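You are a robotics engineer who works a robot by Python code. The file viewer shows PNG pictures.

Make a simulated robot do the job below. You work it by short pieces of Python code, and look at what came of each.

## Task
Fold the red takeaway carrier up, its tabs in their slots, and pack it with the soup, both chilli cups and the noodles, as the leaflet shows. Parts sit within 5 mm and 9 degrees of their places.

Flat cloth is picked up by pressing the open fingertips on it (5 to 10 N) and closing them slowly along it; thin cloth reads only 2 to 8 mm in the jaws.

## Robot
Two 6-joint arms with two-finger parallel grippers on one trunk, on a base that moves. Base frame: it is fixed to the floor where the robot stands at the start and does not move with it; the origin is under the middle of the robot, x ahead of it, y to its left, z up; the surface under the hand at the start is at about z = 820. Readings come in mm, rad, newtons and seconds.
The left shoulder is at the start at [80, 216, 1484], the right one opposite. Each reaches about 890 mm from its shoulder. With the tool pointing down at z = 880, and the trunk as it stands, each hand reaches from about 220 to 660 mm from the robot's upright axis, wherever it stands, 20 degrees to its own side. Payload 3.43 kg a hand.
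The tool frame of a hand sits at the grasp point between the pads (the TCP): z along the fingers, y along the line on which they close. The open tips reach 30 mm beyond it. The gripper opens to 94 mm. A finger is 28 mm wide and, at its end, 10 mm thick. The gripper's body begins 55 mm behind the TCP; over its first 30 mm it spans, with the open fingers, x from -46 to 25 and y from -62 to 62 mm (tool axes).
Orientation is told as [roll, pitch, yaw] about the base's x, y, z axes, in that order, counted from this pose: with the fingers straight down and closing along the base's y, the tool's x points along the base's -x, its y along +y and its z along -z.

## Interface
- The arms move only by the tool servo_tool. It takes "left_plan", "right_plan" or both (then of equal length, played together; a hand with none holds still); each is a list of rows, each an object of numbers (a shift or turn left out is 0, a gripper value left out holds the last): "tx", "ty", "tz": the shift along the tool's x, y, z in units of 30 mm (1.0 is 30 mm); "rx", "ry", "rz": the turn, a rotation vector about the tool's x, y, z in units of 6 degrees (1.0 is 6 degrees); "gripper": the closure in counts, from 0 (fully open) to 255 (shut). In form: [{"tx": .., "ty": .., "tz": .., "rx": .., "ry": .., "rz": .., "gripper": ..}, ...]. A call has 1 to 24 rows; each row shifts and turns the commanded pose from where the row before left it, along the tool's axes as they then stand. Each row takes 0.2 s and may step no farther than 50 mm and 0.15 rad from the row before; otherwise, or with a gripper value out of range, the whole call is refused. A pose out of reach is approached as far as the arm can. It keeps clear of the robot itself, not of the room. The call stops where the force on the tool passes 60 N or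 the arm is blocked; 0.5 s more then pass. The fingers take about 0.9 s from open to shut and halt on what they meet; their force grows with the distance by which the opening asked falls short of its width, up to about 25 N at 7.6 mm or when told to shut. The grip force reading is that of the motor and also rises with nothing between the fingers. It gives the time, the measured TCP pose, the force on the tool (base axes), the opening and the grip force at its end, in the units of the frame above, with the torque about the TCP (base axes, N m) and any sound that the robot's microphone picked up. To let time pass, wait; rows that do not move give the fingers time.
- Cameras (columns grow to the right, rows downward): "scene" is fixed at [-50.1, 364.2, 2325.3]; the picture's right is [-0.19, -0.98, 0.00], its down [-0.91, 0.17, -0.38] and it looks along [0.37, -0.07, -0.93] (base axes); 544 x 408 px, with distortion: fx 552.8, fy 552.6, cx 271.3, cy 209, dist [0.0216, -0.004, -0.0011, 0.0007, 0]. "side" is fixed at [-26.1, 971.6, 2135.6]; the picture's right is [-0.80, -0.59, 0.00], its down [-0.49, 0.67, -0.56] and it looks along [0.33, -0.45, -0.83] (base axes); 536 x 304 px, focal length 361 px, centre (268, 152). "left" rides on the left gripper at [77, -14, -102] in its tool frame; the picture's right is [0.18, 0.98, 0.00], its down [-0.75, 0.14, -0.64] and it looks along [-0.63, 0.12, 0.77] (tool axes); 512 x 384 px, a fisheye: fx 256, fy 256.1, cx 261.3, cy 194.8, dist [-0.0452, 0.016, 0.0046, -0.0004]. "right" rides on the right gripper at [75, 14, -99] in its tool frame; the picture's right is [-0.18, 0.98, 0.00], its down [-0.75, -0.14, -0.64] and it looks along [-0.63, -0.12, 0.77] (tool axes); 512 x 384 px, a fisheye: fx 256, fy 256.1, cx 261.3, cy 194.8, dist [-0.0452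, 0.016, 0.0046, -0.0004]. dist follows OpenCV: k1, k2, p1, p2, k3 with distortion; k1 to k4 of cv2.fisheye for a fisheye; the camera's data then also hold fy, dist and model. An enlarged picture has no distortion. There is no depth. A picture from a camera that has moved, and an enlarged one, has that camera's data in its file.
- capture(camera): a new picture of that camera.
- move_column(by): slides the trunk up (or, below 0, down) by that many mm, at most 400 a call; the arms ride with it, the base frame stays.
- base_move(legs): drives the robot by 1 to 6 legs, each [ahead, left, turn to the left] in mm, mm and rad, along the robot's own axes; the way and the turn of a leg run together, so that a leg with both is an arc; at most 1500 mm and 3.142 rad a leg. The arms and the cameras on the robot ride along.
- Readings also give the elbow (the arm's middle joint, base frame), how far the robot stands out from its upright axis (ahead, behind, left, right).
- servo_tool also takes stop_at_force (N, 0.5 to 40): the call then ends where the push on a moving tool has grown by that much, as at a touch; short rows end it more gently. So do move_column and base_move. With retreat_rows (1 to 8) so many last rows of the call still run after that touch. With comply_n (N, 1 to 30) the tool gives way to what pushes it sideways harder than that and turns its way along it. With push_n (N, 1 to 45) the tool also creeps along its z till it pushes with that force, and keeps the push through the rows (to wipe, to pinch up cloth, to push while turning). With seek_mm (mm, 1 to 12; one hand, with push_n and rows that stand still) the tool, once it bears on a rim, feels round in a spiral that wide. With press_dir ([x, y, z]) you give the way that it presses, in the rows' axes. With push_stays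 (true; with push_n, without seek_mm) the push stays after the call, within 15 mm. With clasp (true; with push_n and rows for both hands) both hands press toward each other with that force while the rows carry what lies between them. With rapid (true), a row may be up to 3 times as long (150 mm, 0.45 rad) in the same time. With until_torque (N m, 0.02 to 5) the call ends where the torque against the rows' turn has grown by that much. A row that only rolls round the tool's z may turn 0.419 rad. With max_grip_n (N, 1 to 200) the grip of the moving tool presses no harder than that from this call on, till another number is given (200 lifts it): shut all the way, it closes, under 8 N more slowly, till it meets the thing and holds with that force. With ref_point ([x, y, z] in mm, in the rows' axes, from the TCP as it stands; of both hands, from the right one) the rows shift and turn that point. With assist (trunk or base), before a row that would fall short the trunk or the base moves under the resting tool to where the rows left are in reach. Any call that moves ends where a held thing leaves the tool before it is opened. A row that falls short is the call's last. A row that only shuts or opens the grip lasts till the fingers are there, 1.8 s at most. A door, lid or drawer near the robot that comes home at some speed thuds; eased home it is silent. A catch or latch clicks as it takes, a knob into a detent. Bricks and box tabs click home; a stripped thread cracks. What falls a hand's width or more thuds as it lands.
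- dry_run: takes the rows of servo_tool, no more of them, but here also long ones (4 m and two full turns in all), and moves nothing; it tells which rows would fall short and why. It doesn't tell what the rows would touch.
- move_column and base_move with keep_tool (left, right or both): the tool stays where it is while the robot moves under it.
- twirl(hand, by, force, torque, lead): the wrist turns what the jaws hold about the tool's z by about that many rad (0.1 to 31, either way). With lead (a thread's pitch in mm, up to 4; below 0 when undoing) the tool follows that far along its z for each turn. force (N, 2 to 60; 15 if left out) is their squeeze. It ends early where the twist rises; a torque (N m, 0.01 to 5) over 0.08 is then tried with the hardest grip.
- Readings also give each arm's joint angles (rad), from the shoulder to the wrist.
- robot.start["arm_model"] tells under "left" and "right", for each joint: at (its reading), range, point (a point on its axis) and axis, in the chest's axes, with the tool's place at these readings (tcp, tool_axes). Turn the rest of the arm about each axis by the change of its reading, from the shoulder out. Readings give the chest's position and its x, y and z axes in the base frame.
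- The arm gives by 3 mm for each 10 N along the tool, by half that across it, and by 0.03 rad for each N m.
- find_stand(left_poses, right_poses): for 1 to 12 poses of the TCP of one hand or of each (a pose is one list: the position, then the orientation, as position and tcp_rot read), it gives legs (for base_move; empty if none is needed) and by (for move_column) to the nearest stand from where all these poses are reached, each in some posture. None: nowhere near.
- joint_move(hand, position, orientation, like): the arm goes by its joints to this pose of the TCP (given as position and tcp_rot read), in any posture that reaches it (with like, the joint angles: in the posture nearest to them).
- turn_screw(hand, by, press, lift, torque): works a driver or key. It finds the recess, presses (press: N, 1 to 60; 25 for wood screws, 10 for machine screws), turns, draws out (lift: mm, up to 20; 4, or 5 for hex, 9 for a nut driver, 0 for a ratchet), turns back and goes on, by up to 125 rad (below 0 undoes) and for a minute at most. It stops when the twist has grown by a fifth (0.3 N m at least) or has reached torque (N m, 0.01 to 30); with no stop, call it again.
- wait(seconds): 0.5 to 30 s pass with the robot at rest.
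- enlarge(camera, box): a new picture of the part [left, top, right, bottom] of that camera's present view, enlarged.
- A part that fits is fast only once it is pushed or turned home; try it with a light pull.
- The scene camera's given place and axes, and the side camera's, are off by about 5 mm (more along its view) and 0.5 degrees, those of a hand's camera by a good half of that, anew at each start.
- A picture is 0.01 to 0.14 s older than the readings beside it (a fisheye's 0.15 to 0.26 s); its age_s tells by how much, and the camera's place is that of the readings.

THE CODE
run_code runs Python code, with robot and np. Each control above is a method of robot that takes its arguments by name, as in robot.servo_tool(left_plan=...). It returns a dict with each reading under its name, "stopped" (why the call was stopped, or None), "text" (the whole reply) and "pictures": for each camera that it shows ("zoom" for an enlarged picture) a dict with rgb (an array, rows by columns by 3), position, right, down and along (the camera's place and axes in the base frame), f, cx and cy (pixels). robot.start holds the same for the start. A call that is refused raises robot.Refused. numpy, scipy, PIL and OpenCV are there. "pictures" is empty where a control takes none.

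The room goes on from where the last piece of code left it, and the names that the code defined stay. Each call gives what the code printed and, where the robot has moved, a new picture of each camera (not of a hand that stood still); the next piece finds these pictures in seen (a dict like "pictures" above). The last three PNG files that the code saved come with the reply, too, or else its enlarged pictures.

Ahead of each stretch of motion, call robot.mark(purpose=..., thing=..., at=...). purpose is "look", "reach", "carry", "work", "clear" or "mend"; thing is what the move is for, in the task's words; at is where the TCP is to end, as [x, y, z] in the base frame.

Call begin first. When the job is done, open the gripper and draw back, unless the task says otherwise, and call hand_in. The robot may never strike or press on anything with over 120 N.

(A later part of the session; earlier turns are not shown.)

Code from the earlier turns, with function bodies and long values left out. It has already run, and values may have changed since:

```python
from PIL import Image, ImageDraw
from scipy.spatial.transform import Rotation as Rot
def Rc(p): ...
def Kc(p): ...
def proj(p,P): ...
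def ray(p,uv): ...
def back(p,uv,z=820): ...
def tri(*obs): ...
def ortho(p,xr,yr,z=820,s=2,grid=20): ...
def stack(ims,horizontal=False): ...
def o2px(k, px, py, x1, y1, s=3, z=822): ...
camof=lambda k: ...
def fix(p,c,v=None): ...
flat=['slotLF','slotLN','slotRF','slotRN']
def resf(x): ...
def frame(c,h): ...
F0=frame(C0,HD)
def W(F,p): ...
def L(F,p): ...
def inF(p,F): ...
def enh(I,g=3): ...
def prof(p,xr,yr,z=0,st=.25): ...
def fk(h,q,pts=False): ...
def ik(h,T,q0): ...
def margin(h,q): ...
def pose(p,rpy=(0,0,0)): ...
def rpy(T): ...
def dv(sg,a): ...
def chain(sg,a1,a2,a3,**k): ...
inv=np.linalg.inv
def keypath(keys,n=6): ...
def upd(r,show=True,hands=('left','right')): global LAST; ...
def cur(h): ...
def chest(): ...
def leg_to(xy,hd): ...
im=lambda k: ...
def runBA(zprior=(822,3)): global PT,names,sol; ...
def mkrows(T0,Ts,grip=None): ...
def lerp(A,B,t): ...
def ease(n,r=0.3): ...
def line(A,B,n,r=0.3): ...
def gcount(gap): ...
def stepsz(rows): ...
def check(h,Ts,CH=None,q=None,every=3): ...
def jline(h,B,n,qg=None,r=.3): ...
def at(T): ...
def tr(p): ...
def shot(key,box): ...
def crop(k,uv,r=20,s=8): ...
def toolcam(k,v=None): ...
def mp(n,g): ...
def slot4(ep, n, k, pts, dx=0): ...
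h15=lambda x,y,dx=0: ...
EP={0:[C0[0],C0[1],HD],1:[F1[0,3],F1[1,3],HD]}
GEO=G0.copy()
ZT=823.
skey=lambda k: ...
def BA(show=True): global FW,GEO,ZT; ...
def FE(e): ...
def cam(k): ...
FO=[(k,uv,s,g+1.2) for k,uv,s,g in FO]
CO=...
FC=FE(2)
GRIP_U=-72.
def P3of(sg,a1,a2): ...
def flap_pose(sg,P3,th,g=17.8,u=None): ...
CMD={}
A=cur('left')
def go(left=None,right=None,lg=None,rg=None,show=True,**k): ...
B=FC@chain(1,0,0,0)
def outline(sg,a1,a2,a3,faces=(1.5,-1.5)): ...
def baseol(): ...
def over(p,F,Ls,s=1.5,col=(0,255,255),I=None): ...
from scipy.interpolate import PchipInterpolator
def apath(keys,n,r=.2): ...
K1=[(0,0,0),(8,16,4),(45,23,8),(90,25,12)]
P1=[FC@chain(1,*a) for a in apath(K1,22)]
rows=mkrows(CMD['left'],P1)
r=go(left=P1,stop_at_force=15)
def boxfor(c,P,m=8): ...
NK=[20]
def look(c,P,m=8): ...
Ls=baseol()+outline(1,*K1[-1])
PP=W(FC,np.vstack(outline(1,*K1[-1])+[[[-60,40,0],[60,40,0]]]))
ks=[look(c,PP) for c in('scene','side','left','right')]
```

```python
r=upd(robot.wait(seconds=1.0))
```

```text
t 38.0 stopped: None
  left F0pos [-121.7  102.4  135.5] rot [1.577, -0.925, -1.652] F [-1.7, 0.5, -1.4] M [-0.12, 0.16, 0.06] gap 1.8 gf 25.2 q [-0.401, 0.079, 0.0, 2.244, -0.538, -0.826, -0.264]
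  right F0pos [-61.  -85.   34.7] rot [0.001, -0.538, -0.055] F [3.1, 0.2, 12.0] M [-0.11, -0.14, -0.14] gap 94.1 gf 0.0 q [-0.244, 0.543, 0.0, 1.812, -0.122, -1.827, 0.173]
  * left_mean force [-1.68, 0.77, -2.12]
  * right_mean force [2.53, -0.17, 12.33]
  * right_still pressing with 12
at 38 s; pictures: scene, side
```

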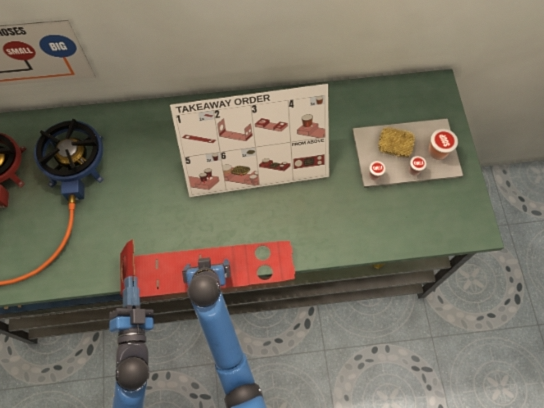

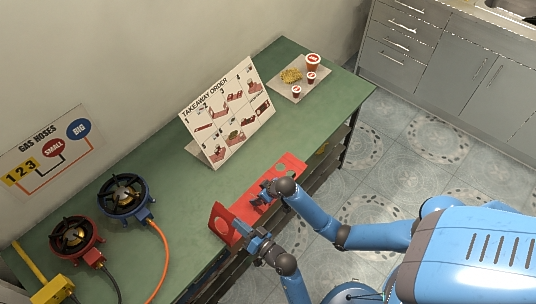

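```python
AL=(85,33,14)
P=[FC@chain(1,*a) for a in apath([K1[-1],AL],3)]
robot.mark(purpose="work",thing="carrier's left wall",at=at(P[-1]))
r=go(left=P+[P[-1]]*2)
# hand point model (tool frame)
def boxpts(x,y,z): return np.array([[a,b,c] for a in np.linspace(*x,3) for b in np.linspace(*y,5) for c in np.linspace(*z,4)])
def handpts(gap): return np.vstack([boxpts((-14,14),(gap/2,gap/2+14),(-55,30)),boxpts((-14,14),(-gap/2-14,-gap/2),(-55,30)),boxpts((-50,27),(-64,64),(-125,-55)),boxpts((55,100),(-35,35),(-130,-82)),boxpts((-45,45),(-45,45),(-250,-125))])
def clear_table(Ts,gaps,edge=-112,top=2):
    out=[]
    for T,g in zip(Ts,gaps):
        P=L(F0,W(T,handpts(g))); out.append(np.hypot(np.maximum(edge-P[:,0],0),np.maximum(P[:,2]-top,0)).min())
    return np.round(out)
def bez(ctrl,t):
    c=[np.array(p,float) for p in ctrl]
    while len(c)>1: c=[a+(b-a)*t for a,b in zip(c[:-1],c[1:])]
    return c[0]
def curve(A,B,mids,n,r=.25,rot=(0,1)):
    ts=np.linspace(0,1,400); Pp=np.array([bez([A[:3,3]]+list(mids)+[B[:3,3]],t) for t in ts]); s=np.r_[0,np.cumsum(np.linalg.norm(np.diff(Pp,axis=0),axis=1))]; s/=s[-1]
    out=[]
    for e in ease(n,r):
        T=lerp(A,B,float(np.clip((e-rot[0])/(rot[1]-rot[0]),0,1))); T[:3,3]=[np.interp(e,s,Pp[:,i]) for i in range(3)]; out.append(T)
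    return out
A=cur('right'); B=FC@chain(-1,0,0,0,u=-104)
PR=curve(A,B,[W(FC,[-15,-85,110]),W(FC,[-135,-302,90])],22,r=.18,rot=(0,.95))
gaps=np.linspace(94,20,22)
print(clear_table(PR,gaps)); check('right',PR); rows=mkrows(A,PR,[gcount(g) for g in gaps]); print(stepsz(rows))
```

```text
t 39.1 stopped: None
  left F0pos [-122.5   99.4  131.7] rot [1.579, -0.836, -1.654] F [0.1, -0.8, 2.6] M [-0.05, 0.11, 0.05] gap 2.0 gf 24.9 q [-0.41, 0.077, 0.0, 2.232, -0.557, -0.815, -0.332]
  right F0pos [-61.1 -85.   34.6] rot [0.001, -0.54, -0.055] F [1.5, 1.4, 12.9] M [-0.11, -0.13, -0.19] gap 94.1 gf 0.0 q [-0.244, 0.543, 0.0, 1.812, -0.122, -1.827, 0.173]
  * left_mean force [-0.37, -1.0, 1.52]
  * right_mean force [2.92, 0.75, 11.84]
  * right_still pressing with 12
  * left joints allow a turn about the tool's z of [2.618, -3.316]
[ 1.  6. 12. 19. 24. 26. 27. 28. 27. 27. 25. 25. 24. 24. 24. 23. 21. 20. 19. 17. 15. 14.]
   0 [-61. -85.  37.] [-0.24  0.54  0.    1.81 -0.12 -1.82  0.18] 0.0
   3 [-70. -99.  63.] [-0.19  0.51  0.    1.94 -0.02 -1.8   0.31] 0.0
   6 [ -93. -140.   79.] [-0.06  0.38  0.    2.14  0.14 -1.69  0.5 ] 0.0
   9 [-116. -185.   81.] [ 0.09  0.21  0.    2.26  0.29 -1.47  0.66] 0.0
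   12 [-138. -229.   73.] [ 0.23  0.04  0.    2.31  0.44 -1.19  0.77] 0.0
   15 [-155. -272.   54.] [ 0.34 -0.1   0.    2.27  0.61 -0.87  0.82] 0.0
   18 [-161. -302.   18.] [ 0.38 -0.19  0.    2.13  0.82 -0.53  0.8 ] 0.0
   21 [-156. -305.   -0.] [ 0.37 -0.19  0.    2.06  0.91 -0.47  0.72] 0.0001
  max dq 0.12 margin 0.19
(np.float64(16.733041018595515), np.float64(0.10644774605961185))
at 39 s; pictures: scene, left, side
```

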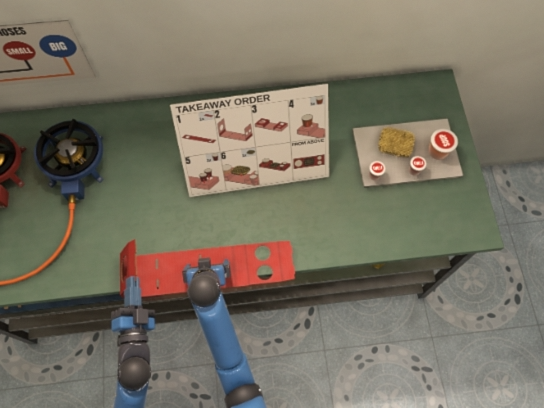

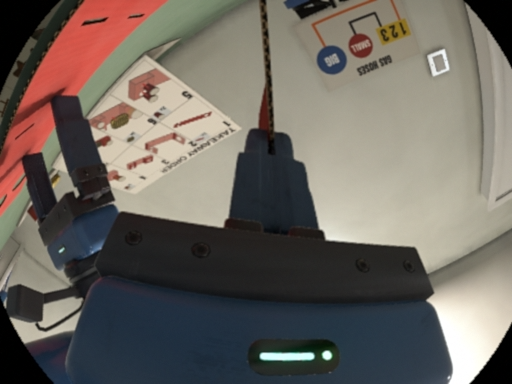

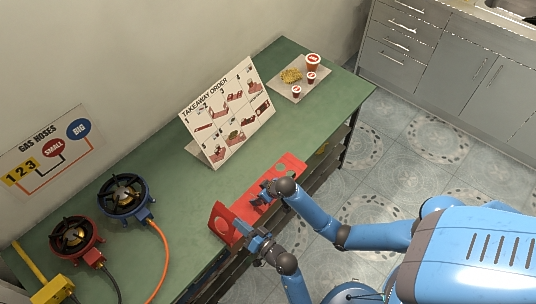

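```python
A=cur('right'); CMD['right']=A
PR=curve(A,B,[A[:3,3]+[0,0,78],W(FC,[-138,-302,90])],22,r=.18,rot=(0.02,.95))
print(clear_table(PR,gaps))
gr=[None,None]+[gcount(g) for g in np.linspace(90,20,20)]
txt=robot.dry_run(right_plan=mkrows(A,PR))['text']; print(txt)
if txt.startswith('every'):
    robot.mark(purpose="reach",thing="carrier's right end flap",at=at(FC@chain(-1,0,0,0)))
    r=go(right=PR,rg=gr)
    print(L(FC,cur('right')[:3,3]),L(FC,B[:3,3]),np.degrees(Rot.from_matrix(B[:3,:3].T@cur('right')[:3,:3]).as_rotvec()))
    shot('c30',[215,235,315,310]); shot('c31',[125,235,225,310]); shot('r32',[195,60,315,180]); shot('s33',[235,140,325,208])
    stack([im('c31'),im('c30')],True).resize((1632,615),Image.BICUBIC).save('a.png'); stack([im('r32'),im('s33')],True).resize((1572,768),Image.BICUBIC).save('b.png')
```

```text
[ 2.  7. 14. 21. 26. 28. 29. 29. 28. 27. 26. 25. 25. 24. 24. 24. 22. 21. 19. 17. 15. 14.]
every row is in reach
t 43.9 stopped: None
  left F0pos [-120.4   97.7  130.9] rot [1.579, -0.839, -1.657] F [-0.4, 0.4, 0.4] M [-0.08, 0.03, 0.02] gap 2.2 gf 24.7 q [-0.41, 0.075, 0.0, 2.232, -0.559, -0.812, -0.33]
  right F0pos [-156.2 -305.9   -5.1] rot [1.556, -0.002, -1.643] F [-0.1, 0.3, 0.8] M [-0.01, -0.02, -0.01] gap 20.2 gf 0.0 q [0.379, -0.195, 0.0, 2.063, 0.897, -0.48, 0.724]
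  * right joints allow a turn about the tool's z of [2.269, -3.665]
[-103.967 -303.174   -6.205] [-104.   -301.85   -1.5 ] [ 0.848  0.119 -0.115]
at 44 s; pictures: scene, right, side, a.png, b.png
```

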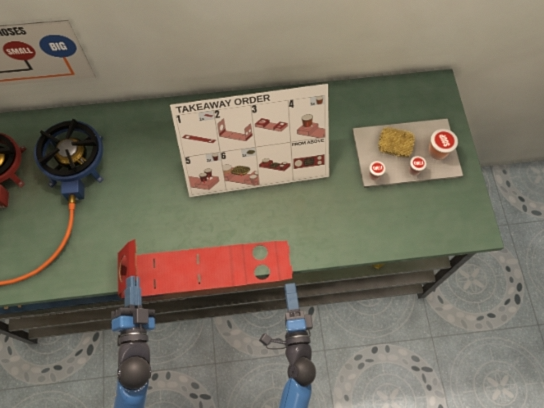

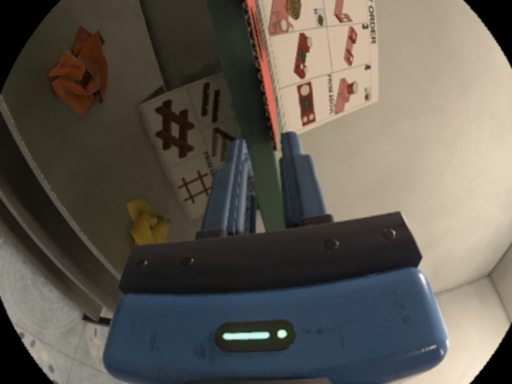

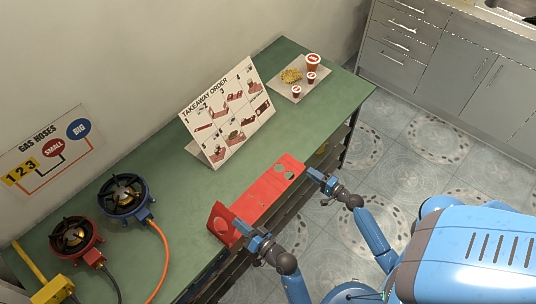

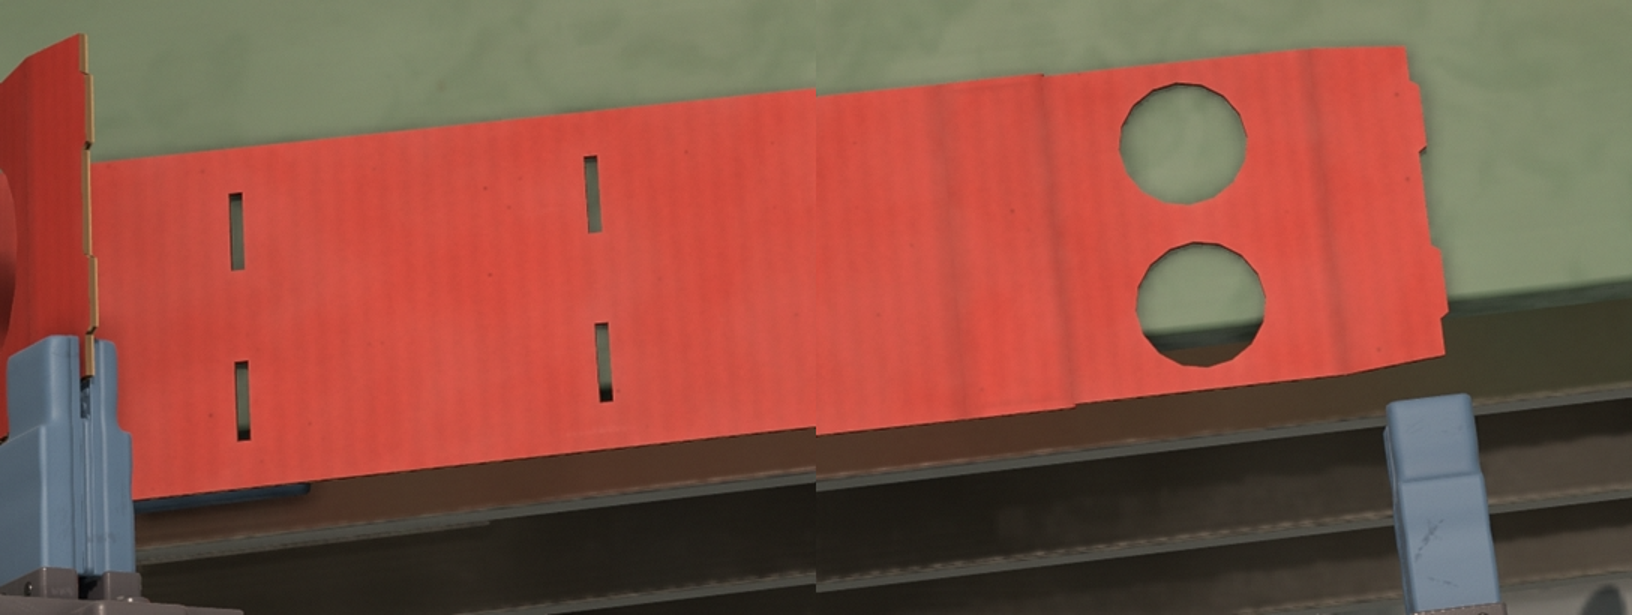

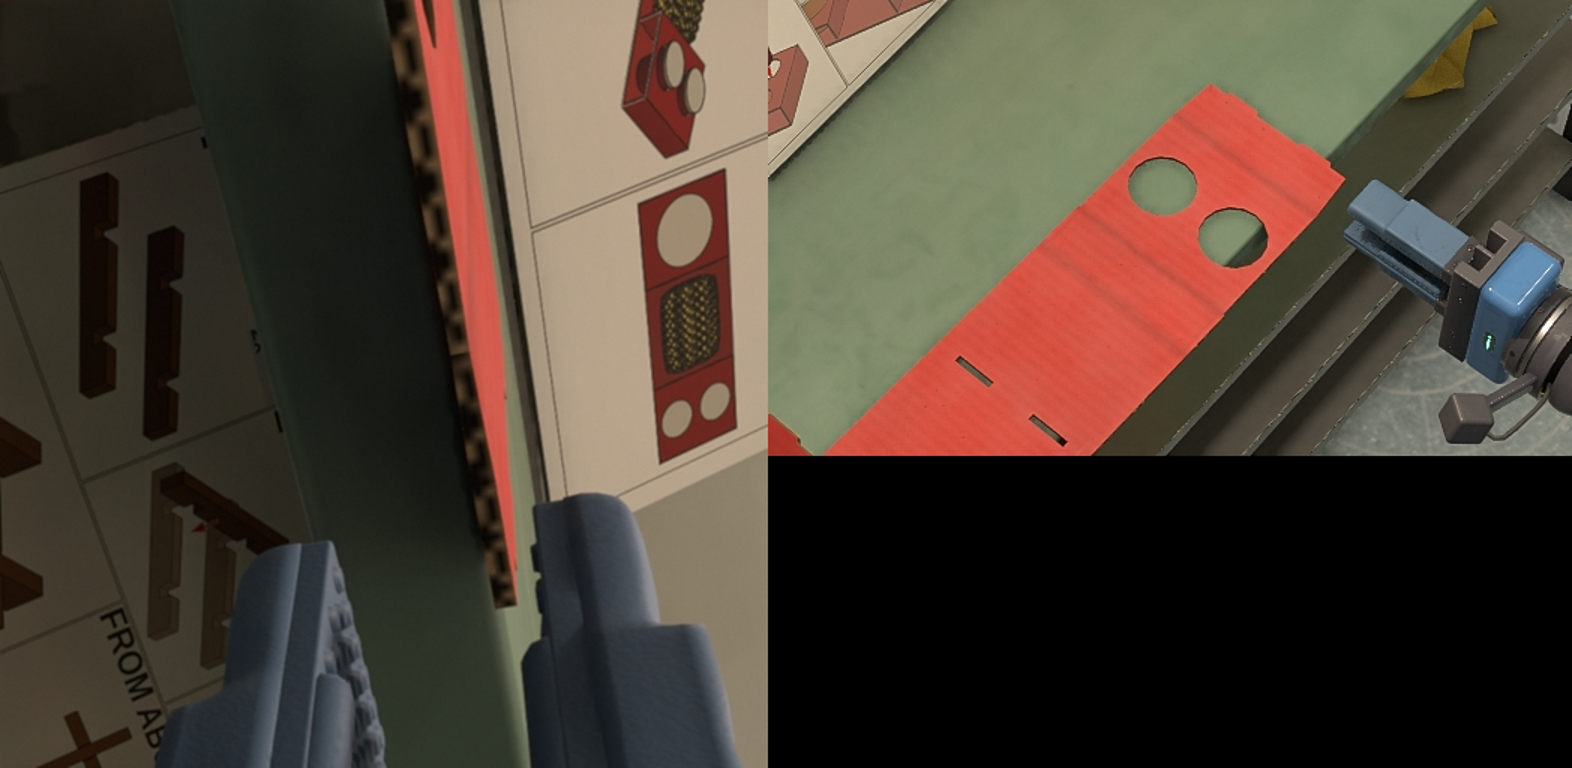

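```python
EP[3]=np.array(EP[2])
CO+=[(3,'slotLF','c31',h15(237,231.5)),(3,'slotLN','c31',h15(243,401)),(3,'slotRF','c31',h15(592.5,194.5)),(3,'slotRN','c31',h15(604,362.5)),
(3,'cRF','c30',h15(1406,46,544)),(3,'cRN','c30',h15(1445,354,544)),(3,'hRF','c30',h15(1183.5,144,544)),(3,'hRN','c30',h15(1201,304.5,544)),
(3,'cRN','r32',h15(518,604)),(3,'cRNb','r32',h15(495,607)),
(3,'cRF','s33',h15(1211,84,512)),(3,'cRN','s33',h15(1345,179,512)),(3,'hRF','s33',h15(1162.5,186,512)),(3,'hRN','s33',h15(1233,237.5,512)),(3,'slotRF','s33',h15(974.5,371.5,512)),(3,'slotRN','s33',h15(1048.5,430.5,512))]
FO+=[('r32',h15(333,541),-1,21.4),('r32',h15(534,506),1,21.4)]
BA()
def tcp_by_cam(k):
    p=cam(k); q=toolcam(k); T=np.eye(4); T[:3,:3]=Rot.from_matrix(Rc(p).T@Rc(q)).as_matrix(); T[:3,3]=p['position']-T[:3,:3]@q['position']; return T
print(L(FE(3),tcp_by_cam('r32')[:3,3]),L(FE(3),cur('right')[:3,3]))
print(L(FE(3),back(cam('c30'),[h15(1388,402,544),h15(1472,393,544)],ZT-6+20)))
print('table edge',L(FE(3),back(cam('c30'),[h15(1480,296,544),h15(1600,281,544)],ZT-3)))
print('left in FE3',L(FE(3),CMD['left'][:3,3]))
```

```text
scene [1.441 0.133 2.84 ] [ 0.069 -0.282  0.005]
side [-0.287 -1.061 -6.373] [0.041 0.258 0.019]
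left [-2.331  1.611  1.479] [0.035 0.212 0.209]
right [ -2.935   1.093 -11.083] [-0.098  0.162 -0.103]
cost 47.02969435335059 z 822.2357483618194 geo [ 61.252  30.035  13.828   2.321  55.683 318.924 238.001  28.981] fw [13.616 29.595]
ep 0 [-0.023 -2.862  0.908] -0.07664499152525879
ep 1 [-42.647  -3.902   0.908] -1.1127359637543015
ep 2 [-50.042  -3.413   0.908] -0.3962653188284849
ep 3 [-49.486   3.955   0.908] -0.6444150537398299
  big (2, 'cLN', 's5', array([3.669, 2.207]))
  big (9, 'trayNL', 'lf', array([-3.237,  2.121]))
  big (8, 'finger', 'l8', array([-4.563, -2.076]))
[-102.784 -311.418   -6.411] [-103.217 -311.037   -6.036]
[[ -73.425 -296.834   14.   ]
 [ -73.456 -325.369   14.   ]]
table edge [[ -35.608 -333.77    -3.   ]
 [ -34.856 -375.546   -3.   ]]
left in FE3 [-73.037  94.229 130.272]
at 44 s; pictures: none, as the robot has not moved
```

```python
def angles_from(sg,Tl,g=17.8):
    d=-Tl[:3,0]; th=np.degrees(np.arctan2(d[2],sg*d[1])); th=th+360 if th<-20 else th
    P3=Tl[:3,3]-g*d; a=sg*P3[1]-154.6; b=P3[2]+1.5; c=np.hypot(a,b)
    a2=np.arccos(np.clip((c*c-36**2-93.45**2)/(2*36*93.45),-1,1)); a1=np.arctan2(b,a)-np.arctan2(93.45*np.sin(a2),36+93.45*np.cos(a2))
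    a1,a2=np.degrees([a1,a2]); return np.array([a1,a2,th-a1-a2])
FC=FE(3); al=angles_from(1,inv(FC)@CMD['left']); print(al)
PP=W(FC,np.vstack(outline(1,*al)+[[[-60,40,0],[60,40,0]]]))
ks=[look('left',PP),look('side',W(FC,boxpts((-60,60),(130,170),(0,40)))),look('scene',W(FC,boxpts((-60,60),(130,170),(0,40))))]
Ls=baseol()+outline(1,*al)
stack([over(cam(ks[0]),FC,Ls),im(ks[0]).resize((768,768))],True).save('a.png'); stack([over(cam(ks[1]),FC,Ls),over(cam(ks[1]),FC,[])],True).save('b.png'); stack([over(cam(ks[2]),FC,Ls),over(cam(ks[2]),FC,[])],True).save('c.png')
```

```text
[98.685 18.728 14.586]
at 44 s; pictures: a.png, b.png, c.png
```

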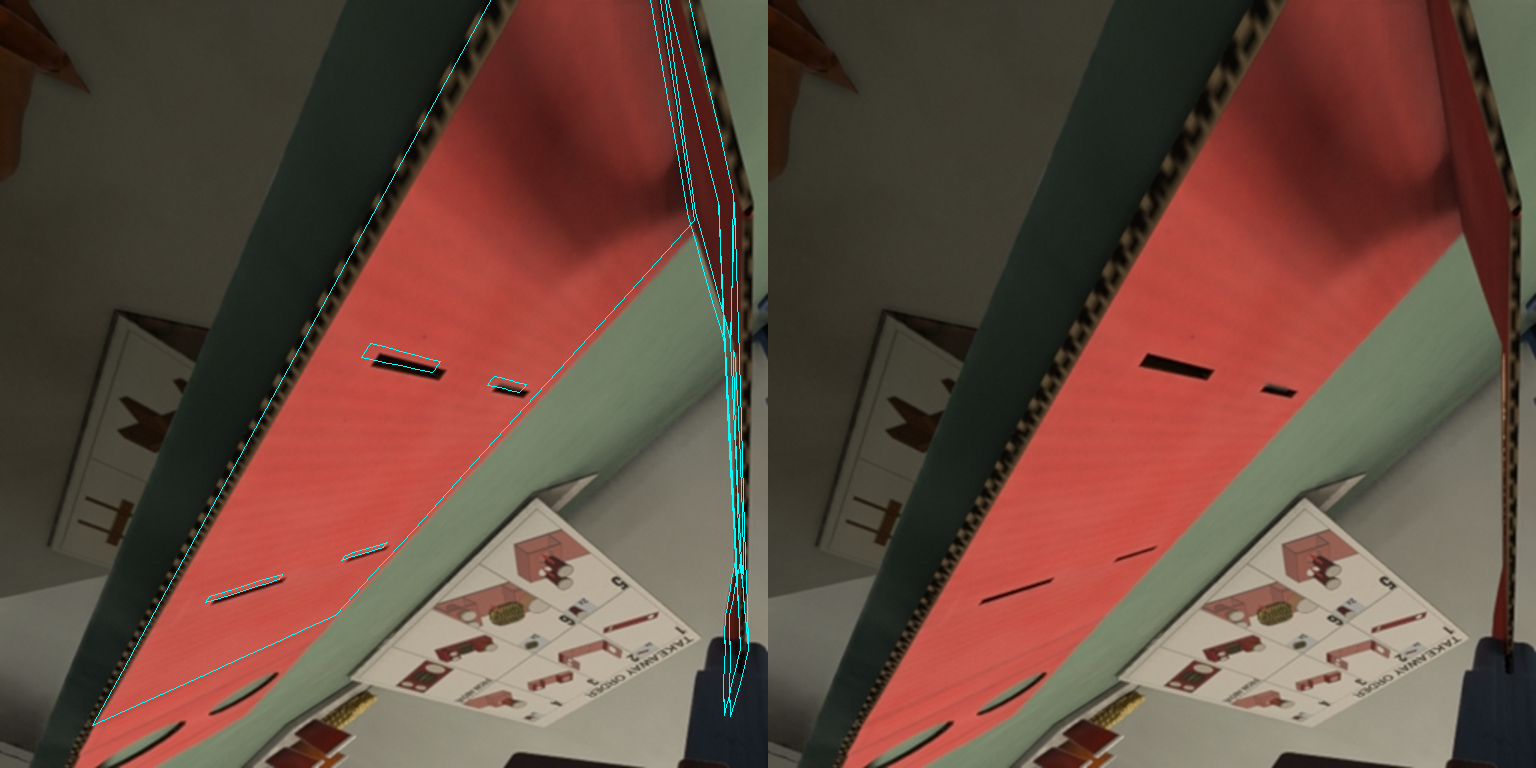

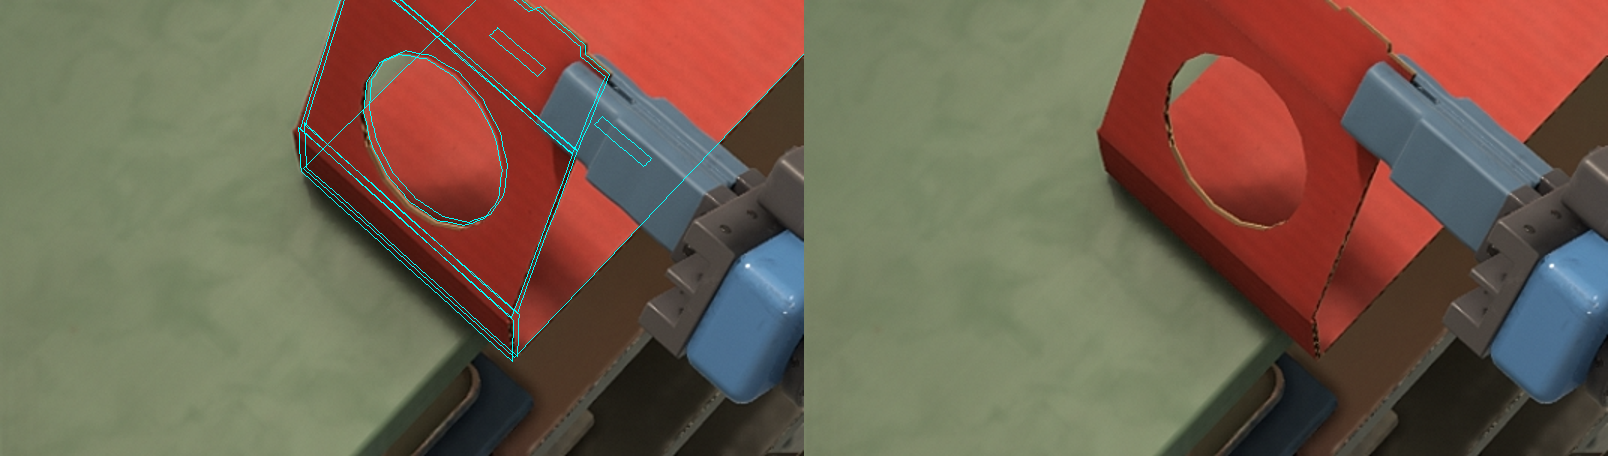

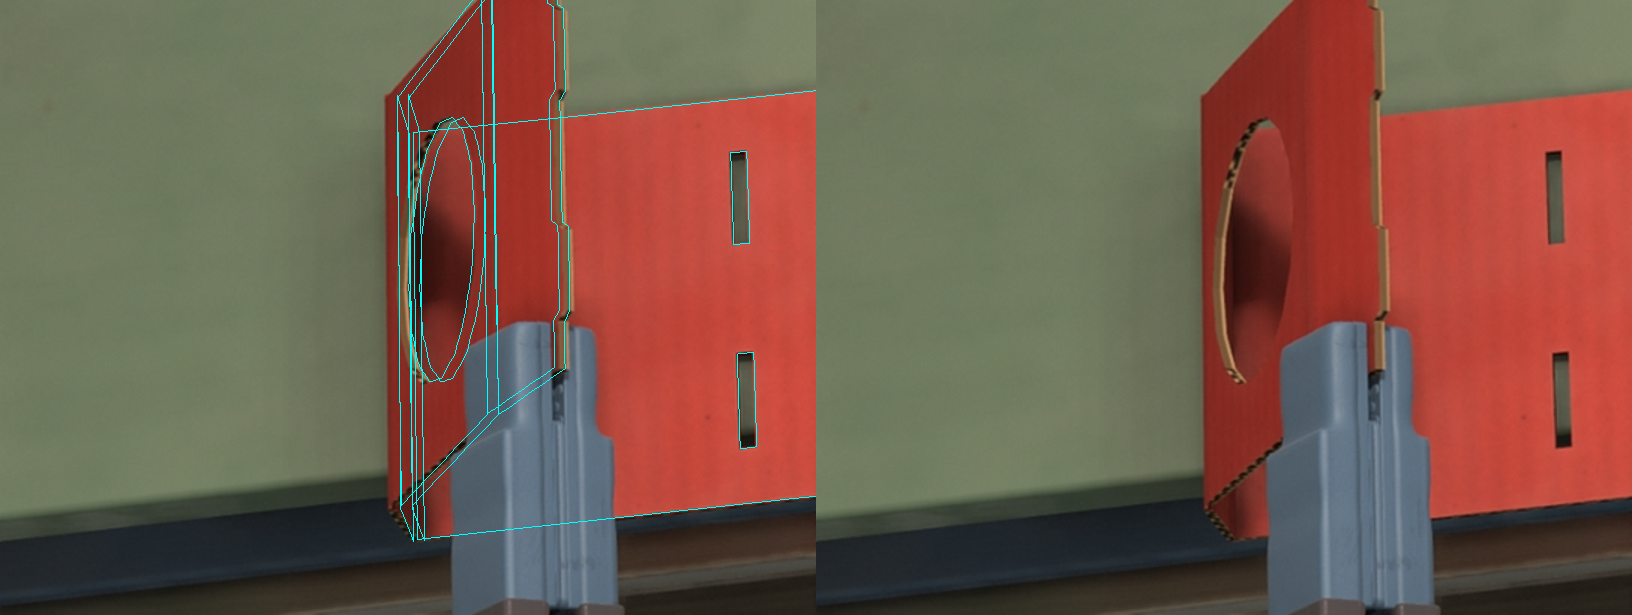

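```python
def wall_pose(sg,a1,g=19.3,u=-71.5,dz=0.3): return flap_pose(sg,[0,sg*154.6,-1.5+dz],a1,g=g,u=u)
A=cur('right'); A[:3,3]=W(FC,[-103,-311.2,-6.2]); CMD['right']=A
B=FC@wall_pose(-1,0)
PR=curve(A,B,[W(FC,[-106,-200,-1]),W(FC,[-116,-174,-1.2])],12)
print([L(FC,T[:3,3]).round() for T in PR]); check('right',PR,every=0)
robot.mark(purpose="reach",thing="carrier's right wall",at=at(B))
r=go(right=PR,rg=gcount(15))
print(L(FC,cur('right')[:3,3]),L(FC,B[:3,3]))
if r['stopped'] is None and np.linalg.norm(r['right_ft_force'])<2.5: r=go(right=[B,B],rg=255)
print(L(FC,cur('right')[:3,3]))
k=look('scene',W(FC,boxpts((-80,60),(-200,-50),(0,20)))); shot('r40',[195,40,335,180])
stack([over(cam(k),FC,baseol()+outline(-1,0,0,0)) for k in(k,'r40')],True).save('a.png')
```

```text
[array([-103., -308.,   -6.]), array([-103., -299.,   -6.]), array([-104., -285.,   -5.]), array([-105., -267.,   -4.]), array([-105., -249.,   -3.]), array([-106., -232.,   -3.]), array([-106., -214.,   -2.]), array([-104., -196.,   -2.]), array([ -97., -181.,   -1.]), array([ -83., -175.,   -1.]), array([ -74., -174.,   -1.]), array([ -72., -174.,   -1.])]
   11 [-123. -169.   -0.] [-0.12 -0.15  0.    2.03 -0.42 -0.34  1.97] 0.0
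  max dq 0.23 margin 0.44
t 46.8 stopped: None
  left F0pos [-120.4   97.8  130.9] rot [1.579, -0.839, -1.657] F [-0.2, -0.5, 0.3] M [-0.07, 0.06, -0.03] gap 2.2 gf 24.6 q [-0.41, 0.075, 0.0, 2.232, -0.559, -0.812, -0.33]
  right F0pos [-122.9 -167.3    0.7] rot [1.564, 0.005, -1.644] F [-0.2, 0.5, 0.3] M [0.0, 0.02, 0.03] gap 15.5 gf 0.0 q [-0.117, -0.154, 0.0, 2.037, -0.387, -0.344, 1.943]
  * right joints allow a turn about the tool's z of [1.047, -4.887]
[ -71.442 -172.109   -0.236] [ -71.5 -173.9   -1.2]
t 48.0 stopped: None
  left F0pos [-120.5   97.9  130.6] rot [1.578, -0.838, -1.653] F [0.5, -0.5, 0.2] M [-0.11, 0.04, -0.05] gap 2.2 gf 24.8 q [-0.41, 0.075, 0.0, 2.232, -0.559, -0.813, -0.33]
  right F0pos [-122.9 -167.3    1. ] rot [1.568, 0.004, -1.643] F [-0.5, 0.3, 0.4] M [-0.04, -0.09, 0.05] gap 2.1 gf 25.1 q [-0.115, -0.154, 0.0, 2.033, -0.391, -0.335, 1.944]
  * left_mean force [-0.04, 0.05, 0.21]
  * right_mean force [-0.06, -0.14, 1.4]
  * right joints allow a turn about the tool's z of [1.047, -4.887]
[ -71.442 -172.109    0.064]
at 48 s; pictures: scene, right, side, a.png
```

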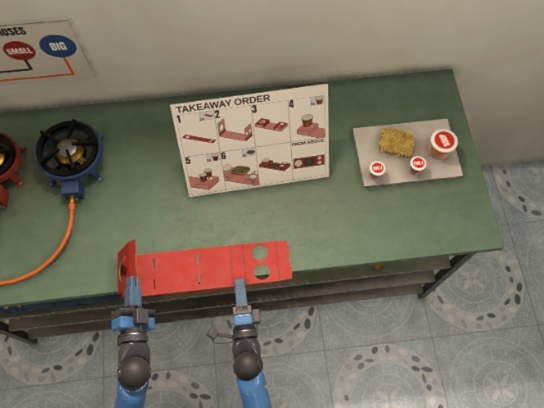

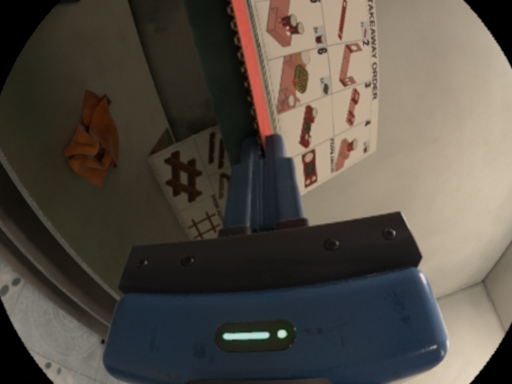

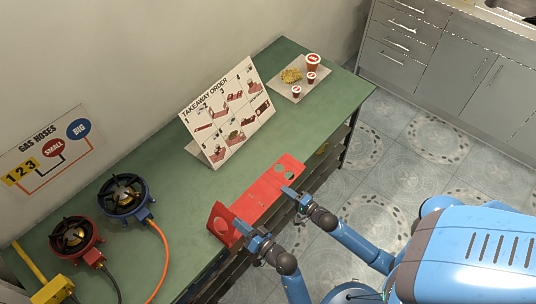

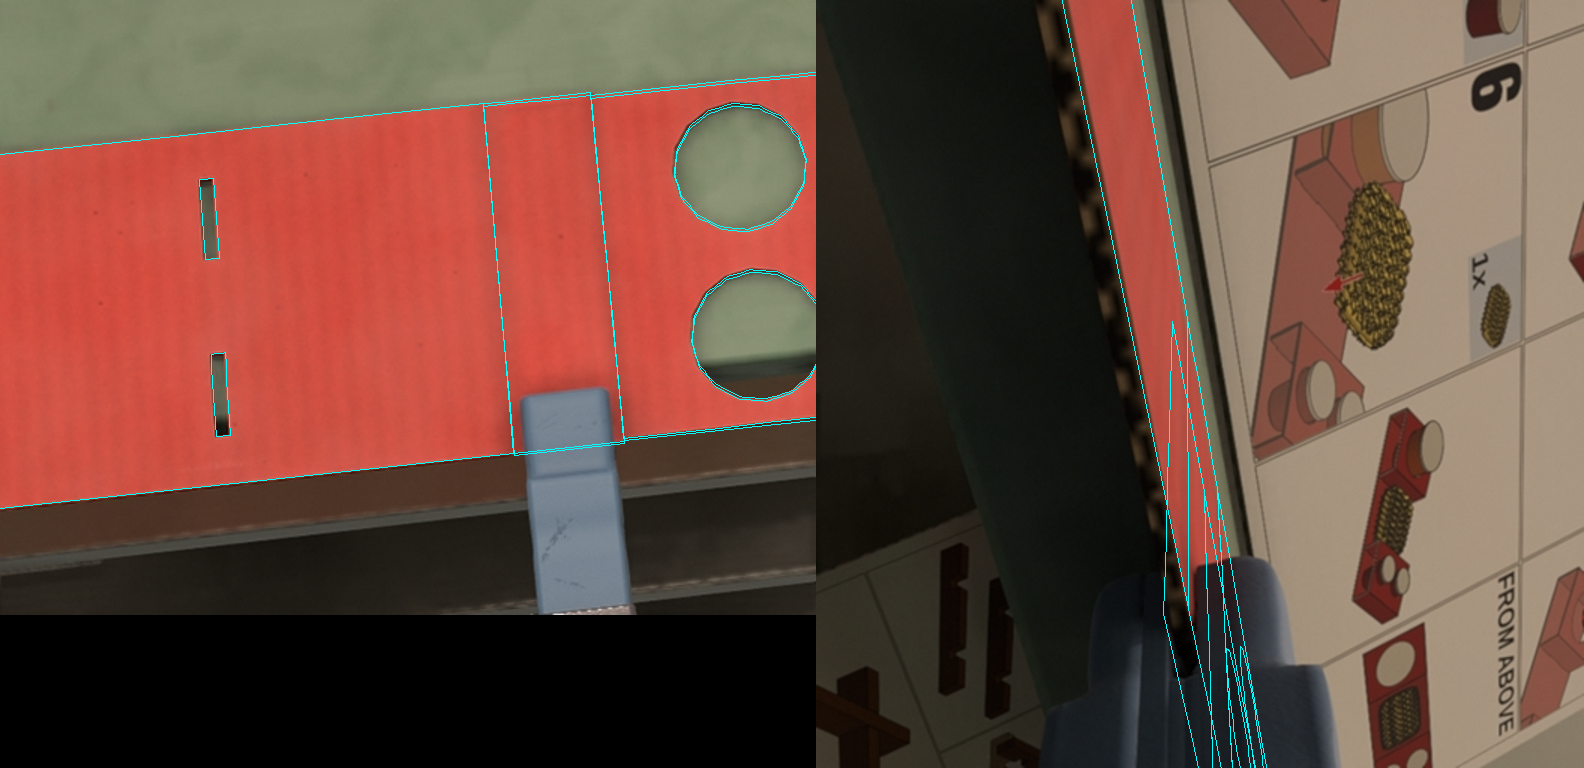

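```python
gR=17.8
CMD['right']=FC@wall_pose(-1,0,g=gR)
PR=[FC@wall_pose(-1,90*t,g=gR) for t in ease(15,.25)]
check('right',PR,every=0); print(stepsz(mkrows(CMD['right'],PR)))
robot.mark(purpose="work",thing="carrier's right wall",at=at(PR[-1]))
r=go(right=PR,stop_at_force=15)
print(L(FC,cur('right')[:3,3]),L(FC,PR[-1][:3,3]))
shot('c41',[110,225,250,310]); shot('s42',[195,150,310,255]); shot('l43',[0,0,280,200])
Ls=baseol()+outline(-1,90,0,0)
stack([over(cam(k),FC,Ls) for k in('c41','l43')],True).save('a.png'); over(cam('s42'),FC,[],s=2).save('b.png')
```

```text
14 [-123. -150.   18.] [-0.18 -0.13  0.    2.07 -0.51 -0.42  0.47] 0.0
  max dq 0.14 margin 0.49
(np.float64(2.4795286023758627), np.float64(0.13941969317611025))
t 51.3 stopped: None
  left F0pos [-120.6   97.8  131. ] rot [1.58, -0.839, -1.658] F [0.0, -0.7, -0.6] M [-0.07, 0.0, -0.02] gap 2.2 gf 25.0 q [-0.41, 0.075, 0.0, 2.231, -0.559, -0.81, -0.33]
  right F0pos [-123.3 -149.3   17.8] rot [-0.167, -1.57, 0.088] F [0.0, -1.7, 1.6] M [0.06, -0.06, 0.0] gap 2.1 gf 25.3 q [-0.182, -0.133, 0.0, 2.07, -0.508, -0.417, 0.469]
  * right joints allow a turn about the tool's z of [2.443, -3.491]
[ -72.059 -154.102   16.864] [ -71.5 -154.6   16.6]
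at 51 s; pictures: scene, right, side, a.png, b.png
```

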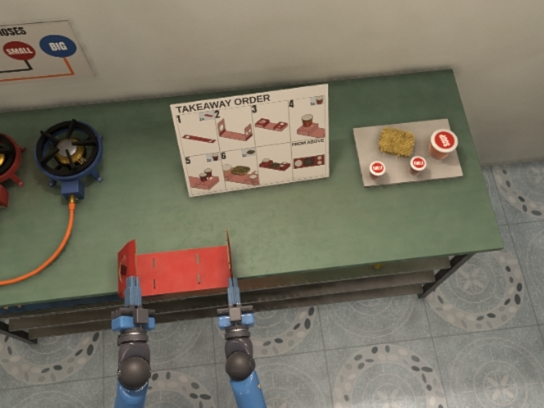

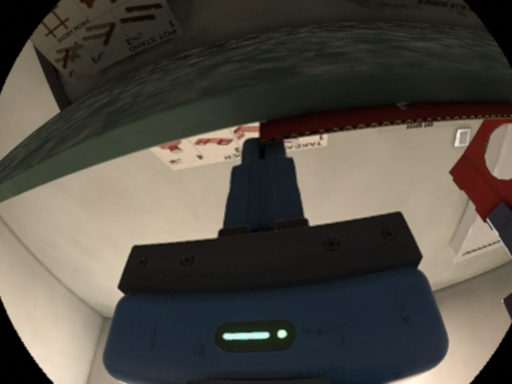

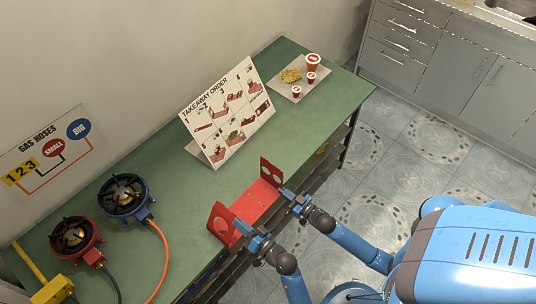

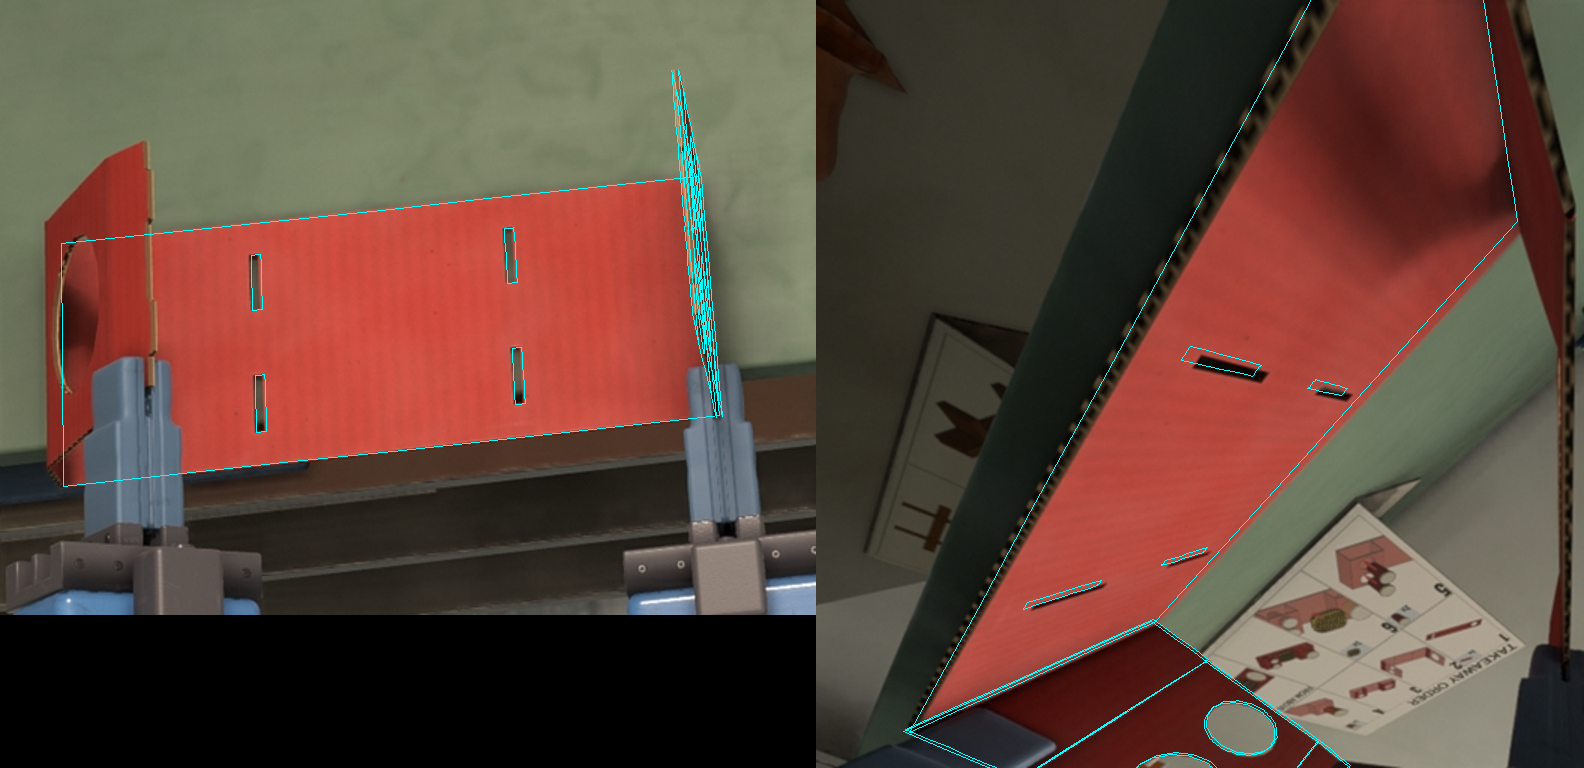

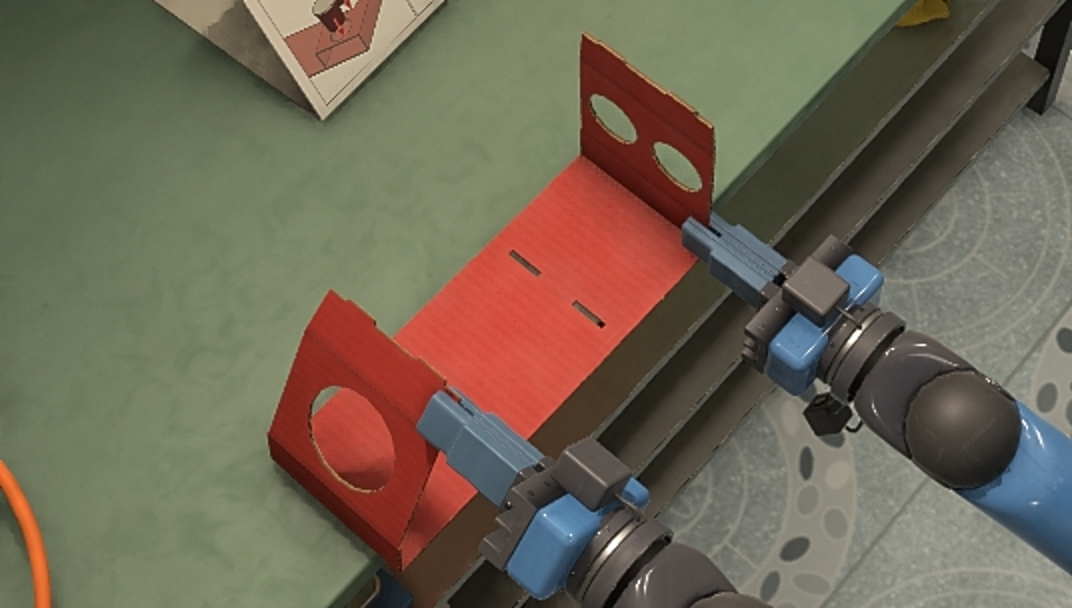

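```python
al=angles_from(1,inv(FC)@CMD['left']); uL=-72.3
K2=[tuple(al),(100,48,48),(103,71.5,88)]
PL=[FC@chain(1,*a,u=uL) for a in apath(K2,20,r=.15)]
HOV=FC@flap_pose(1,[0,61.25,41.5],270,u=uL)
PL+=line(PL[-1],HOV,4)
rows=mkrows(CMD['left'],PL); print(stepsz(rows)); check('left',PL,every=4)
txt=robot.dry_run(left_plan=rows)['text']; print(txt)
if txt.startswith('every'):
    robot.mark(purpose="work",thing="carrier's soup-side top and tabs",at=at(HOV))
    r=go(left=PL,stop_at_force=15)
    print(L(FC,cur('left')[:3,3]),L(FC,HOV[:3,3]))
    shot('c44',[115,235,205,303]); shot('l45',[170,40,370,240]); shot('r46',[330,60,512,200]); shot('s47',[200,180,290,248])
    Ls=baseol()+outline(1,*angles_from(1,inv(FC)@HOV))
    stack([over(cam(k),FC,Ls) for k in('c44','s47')],True).save('a.png'); stack([over(cam(k),FC,Ls) for k in('l45','r46')],True).save('b.png')
    stack([over(cam(k),FC,[]) for k in('c44','l45')],True).save('c.png')
```

```text
(np.float64(8.608961508800002), np.float64(0.1346004900455035))
   0 [-121.   98.  130.] [-0.41  0.08  0.    2.23 -0.55 -0.82 -0.36] 0.0
   4 [-121.   76.  112.] [-0.47  0.07  0.    2.17 -0.67 -0.79 -0.7 ] 0.0
   8 [-121.   59.   85.] [-0.52  0.05  0.    2.1  -0.78 -0.75 -1.11] 0.0
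   12 [-121.   52.   58.] [-0.53  0.03  0.    2.03 -0.88 -0.7  -1.53] 0.0
   16 [-121.   54.   34.] [-0.53  0.    0.    1.98 -0.95 -0.65 -1.97] 0.0
   20 [-121.   57.   26.] [-0.52 -0.01  0.    1.97 -0.97 -0.63 -2.16] 0.0
   23 [-121.   66.   25.] [-0.5  -0.02  0.    1.98 -0.94 -0.61 -2.29] 0.0
  max dq 0.11 margin 0.33
every row is in reach
t 57.9 stopped: None
  left F0pos [-121.3   65.2   25.1] rot [3.074, 1.564, -0.151] F [1.2, -1.1, -0.4] M [-0.04, 0.08, 0.04] gap 1.8 gf 24.7 q [-0.497, -0.019, 0.0, 1.97, -0.956, -0.597, -2.281]
  right F0pos [-122.6 -148.9   18.4] rot [1.992, -1.563, -2.068] F [0.5, 0.6, 3.4] M [0.04, -0.14, 0.01] gap 2.1 gf 25.0 q [-0.183, -0.133, 0.0, 2.068, -0.511, -0.412, 0.478]
  * left joints allow a turn about the tool's z of [0.698, -5.236]
[-72.528  60.426  24.164] [-72.3   61.25  23.7 ]
at 58 s; pictures: scene, right, left, side, a.png, b.png, c.png
```

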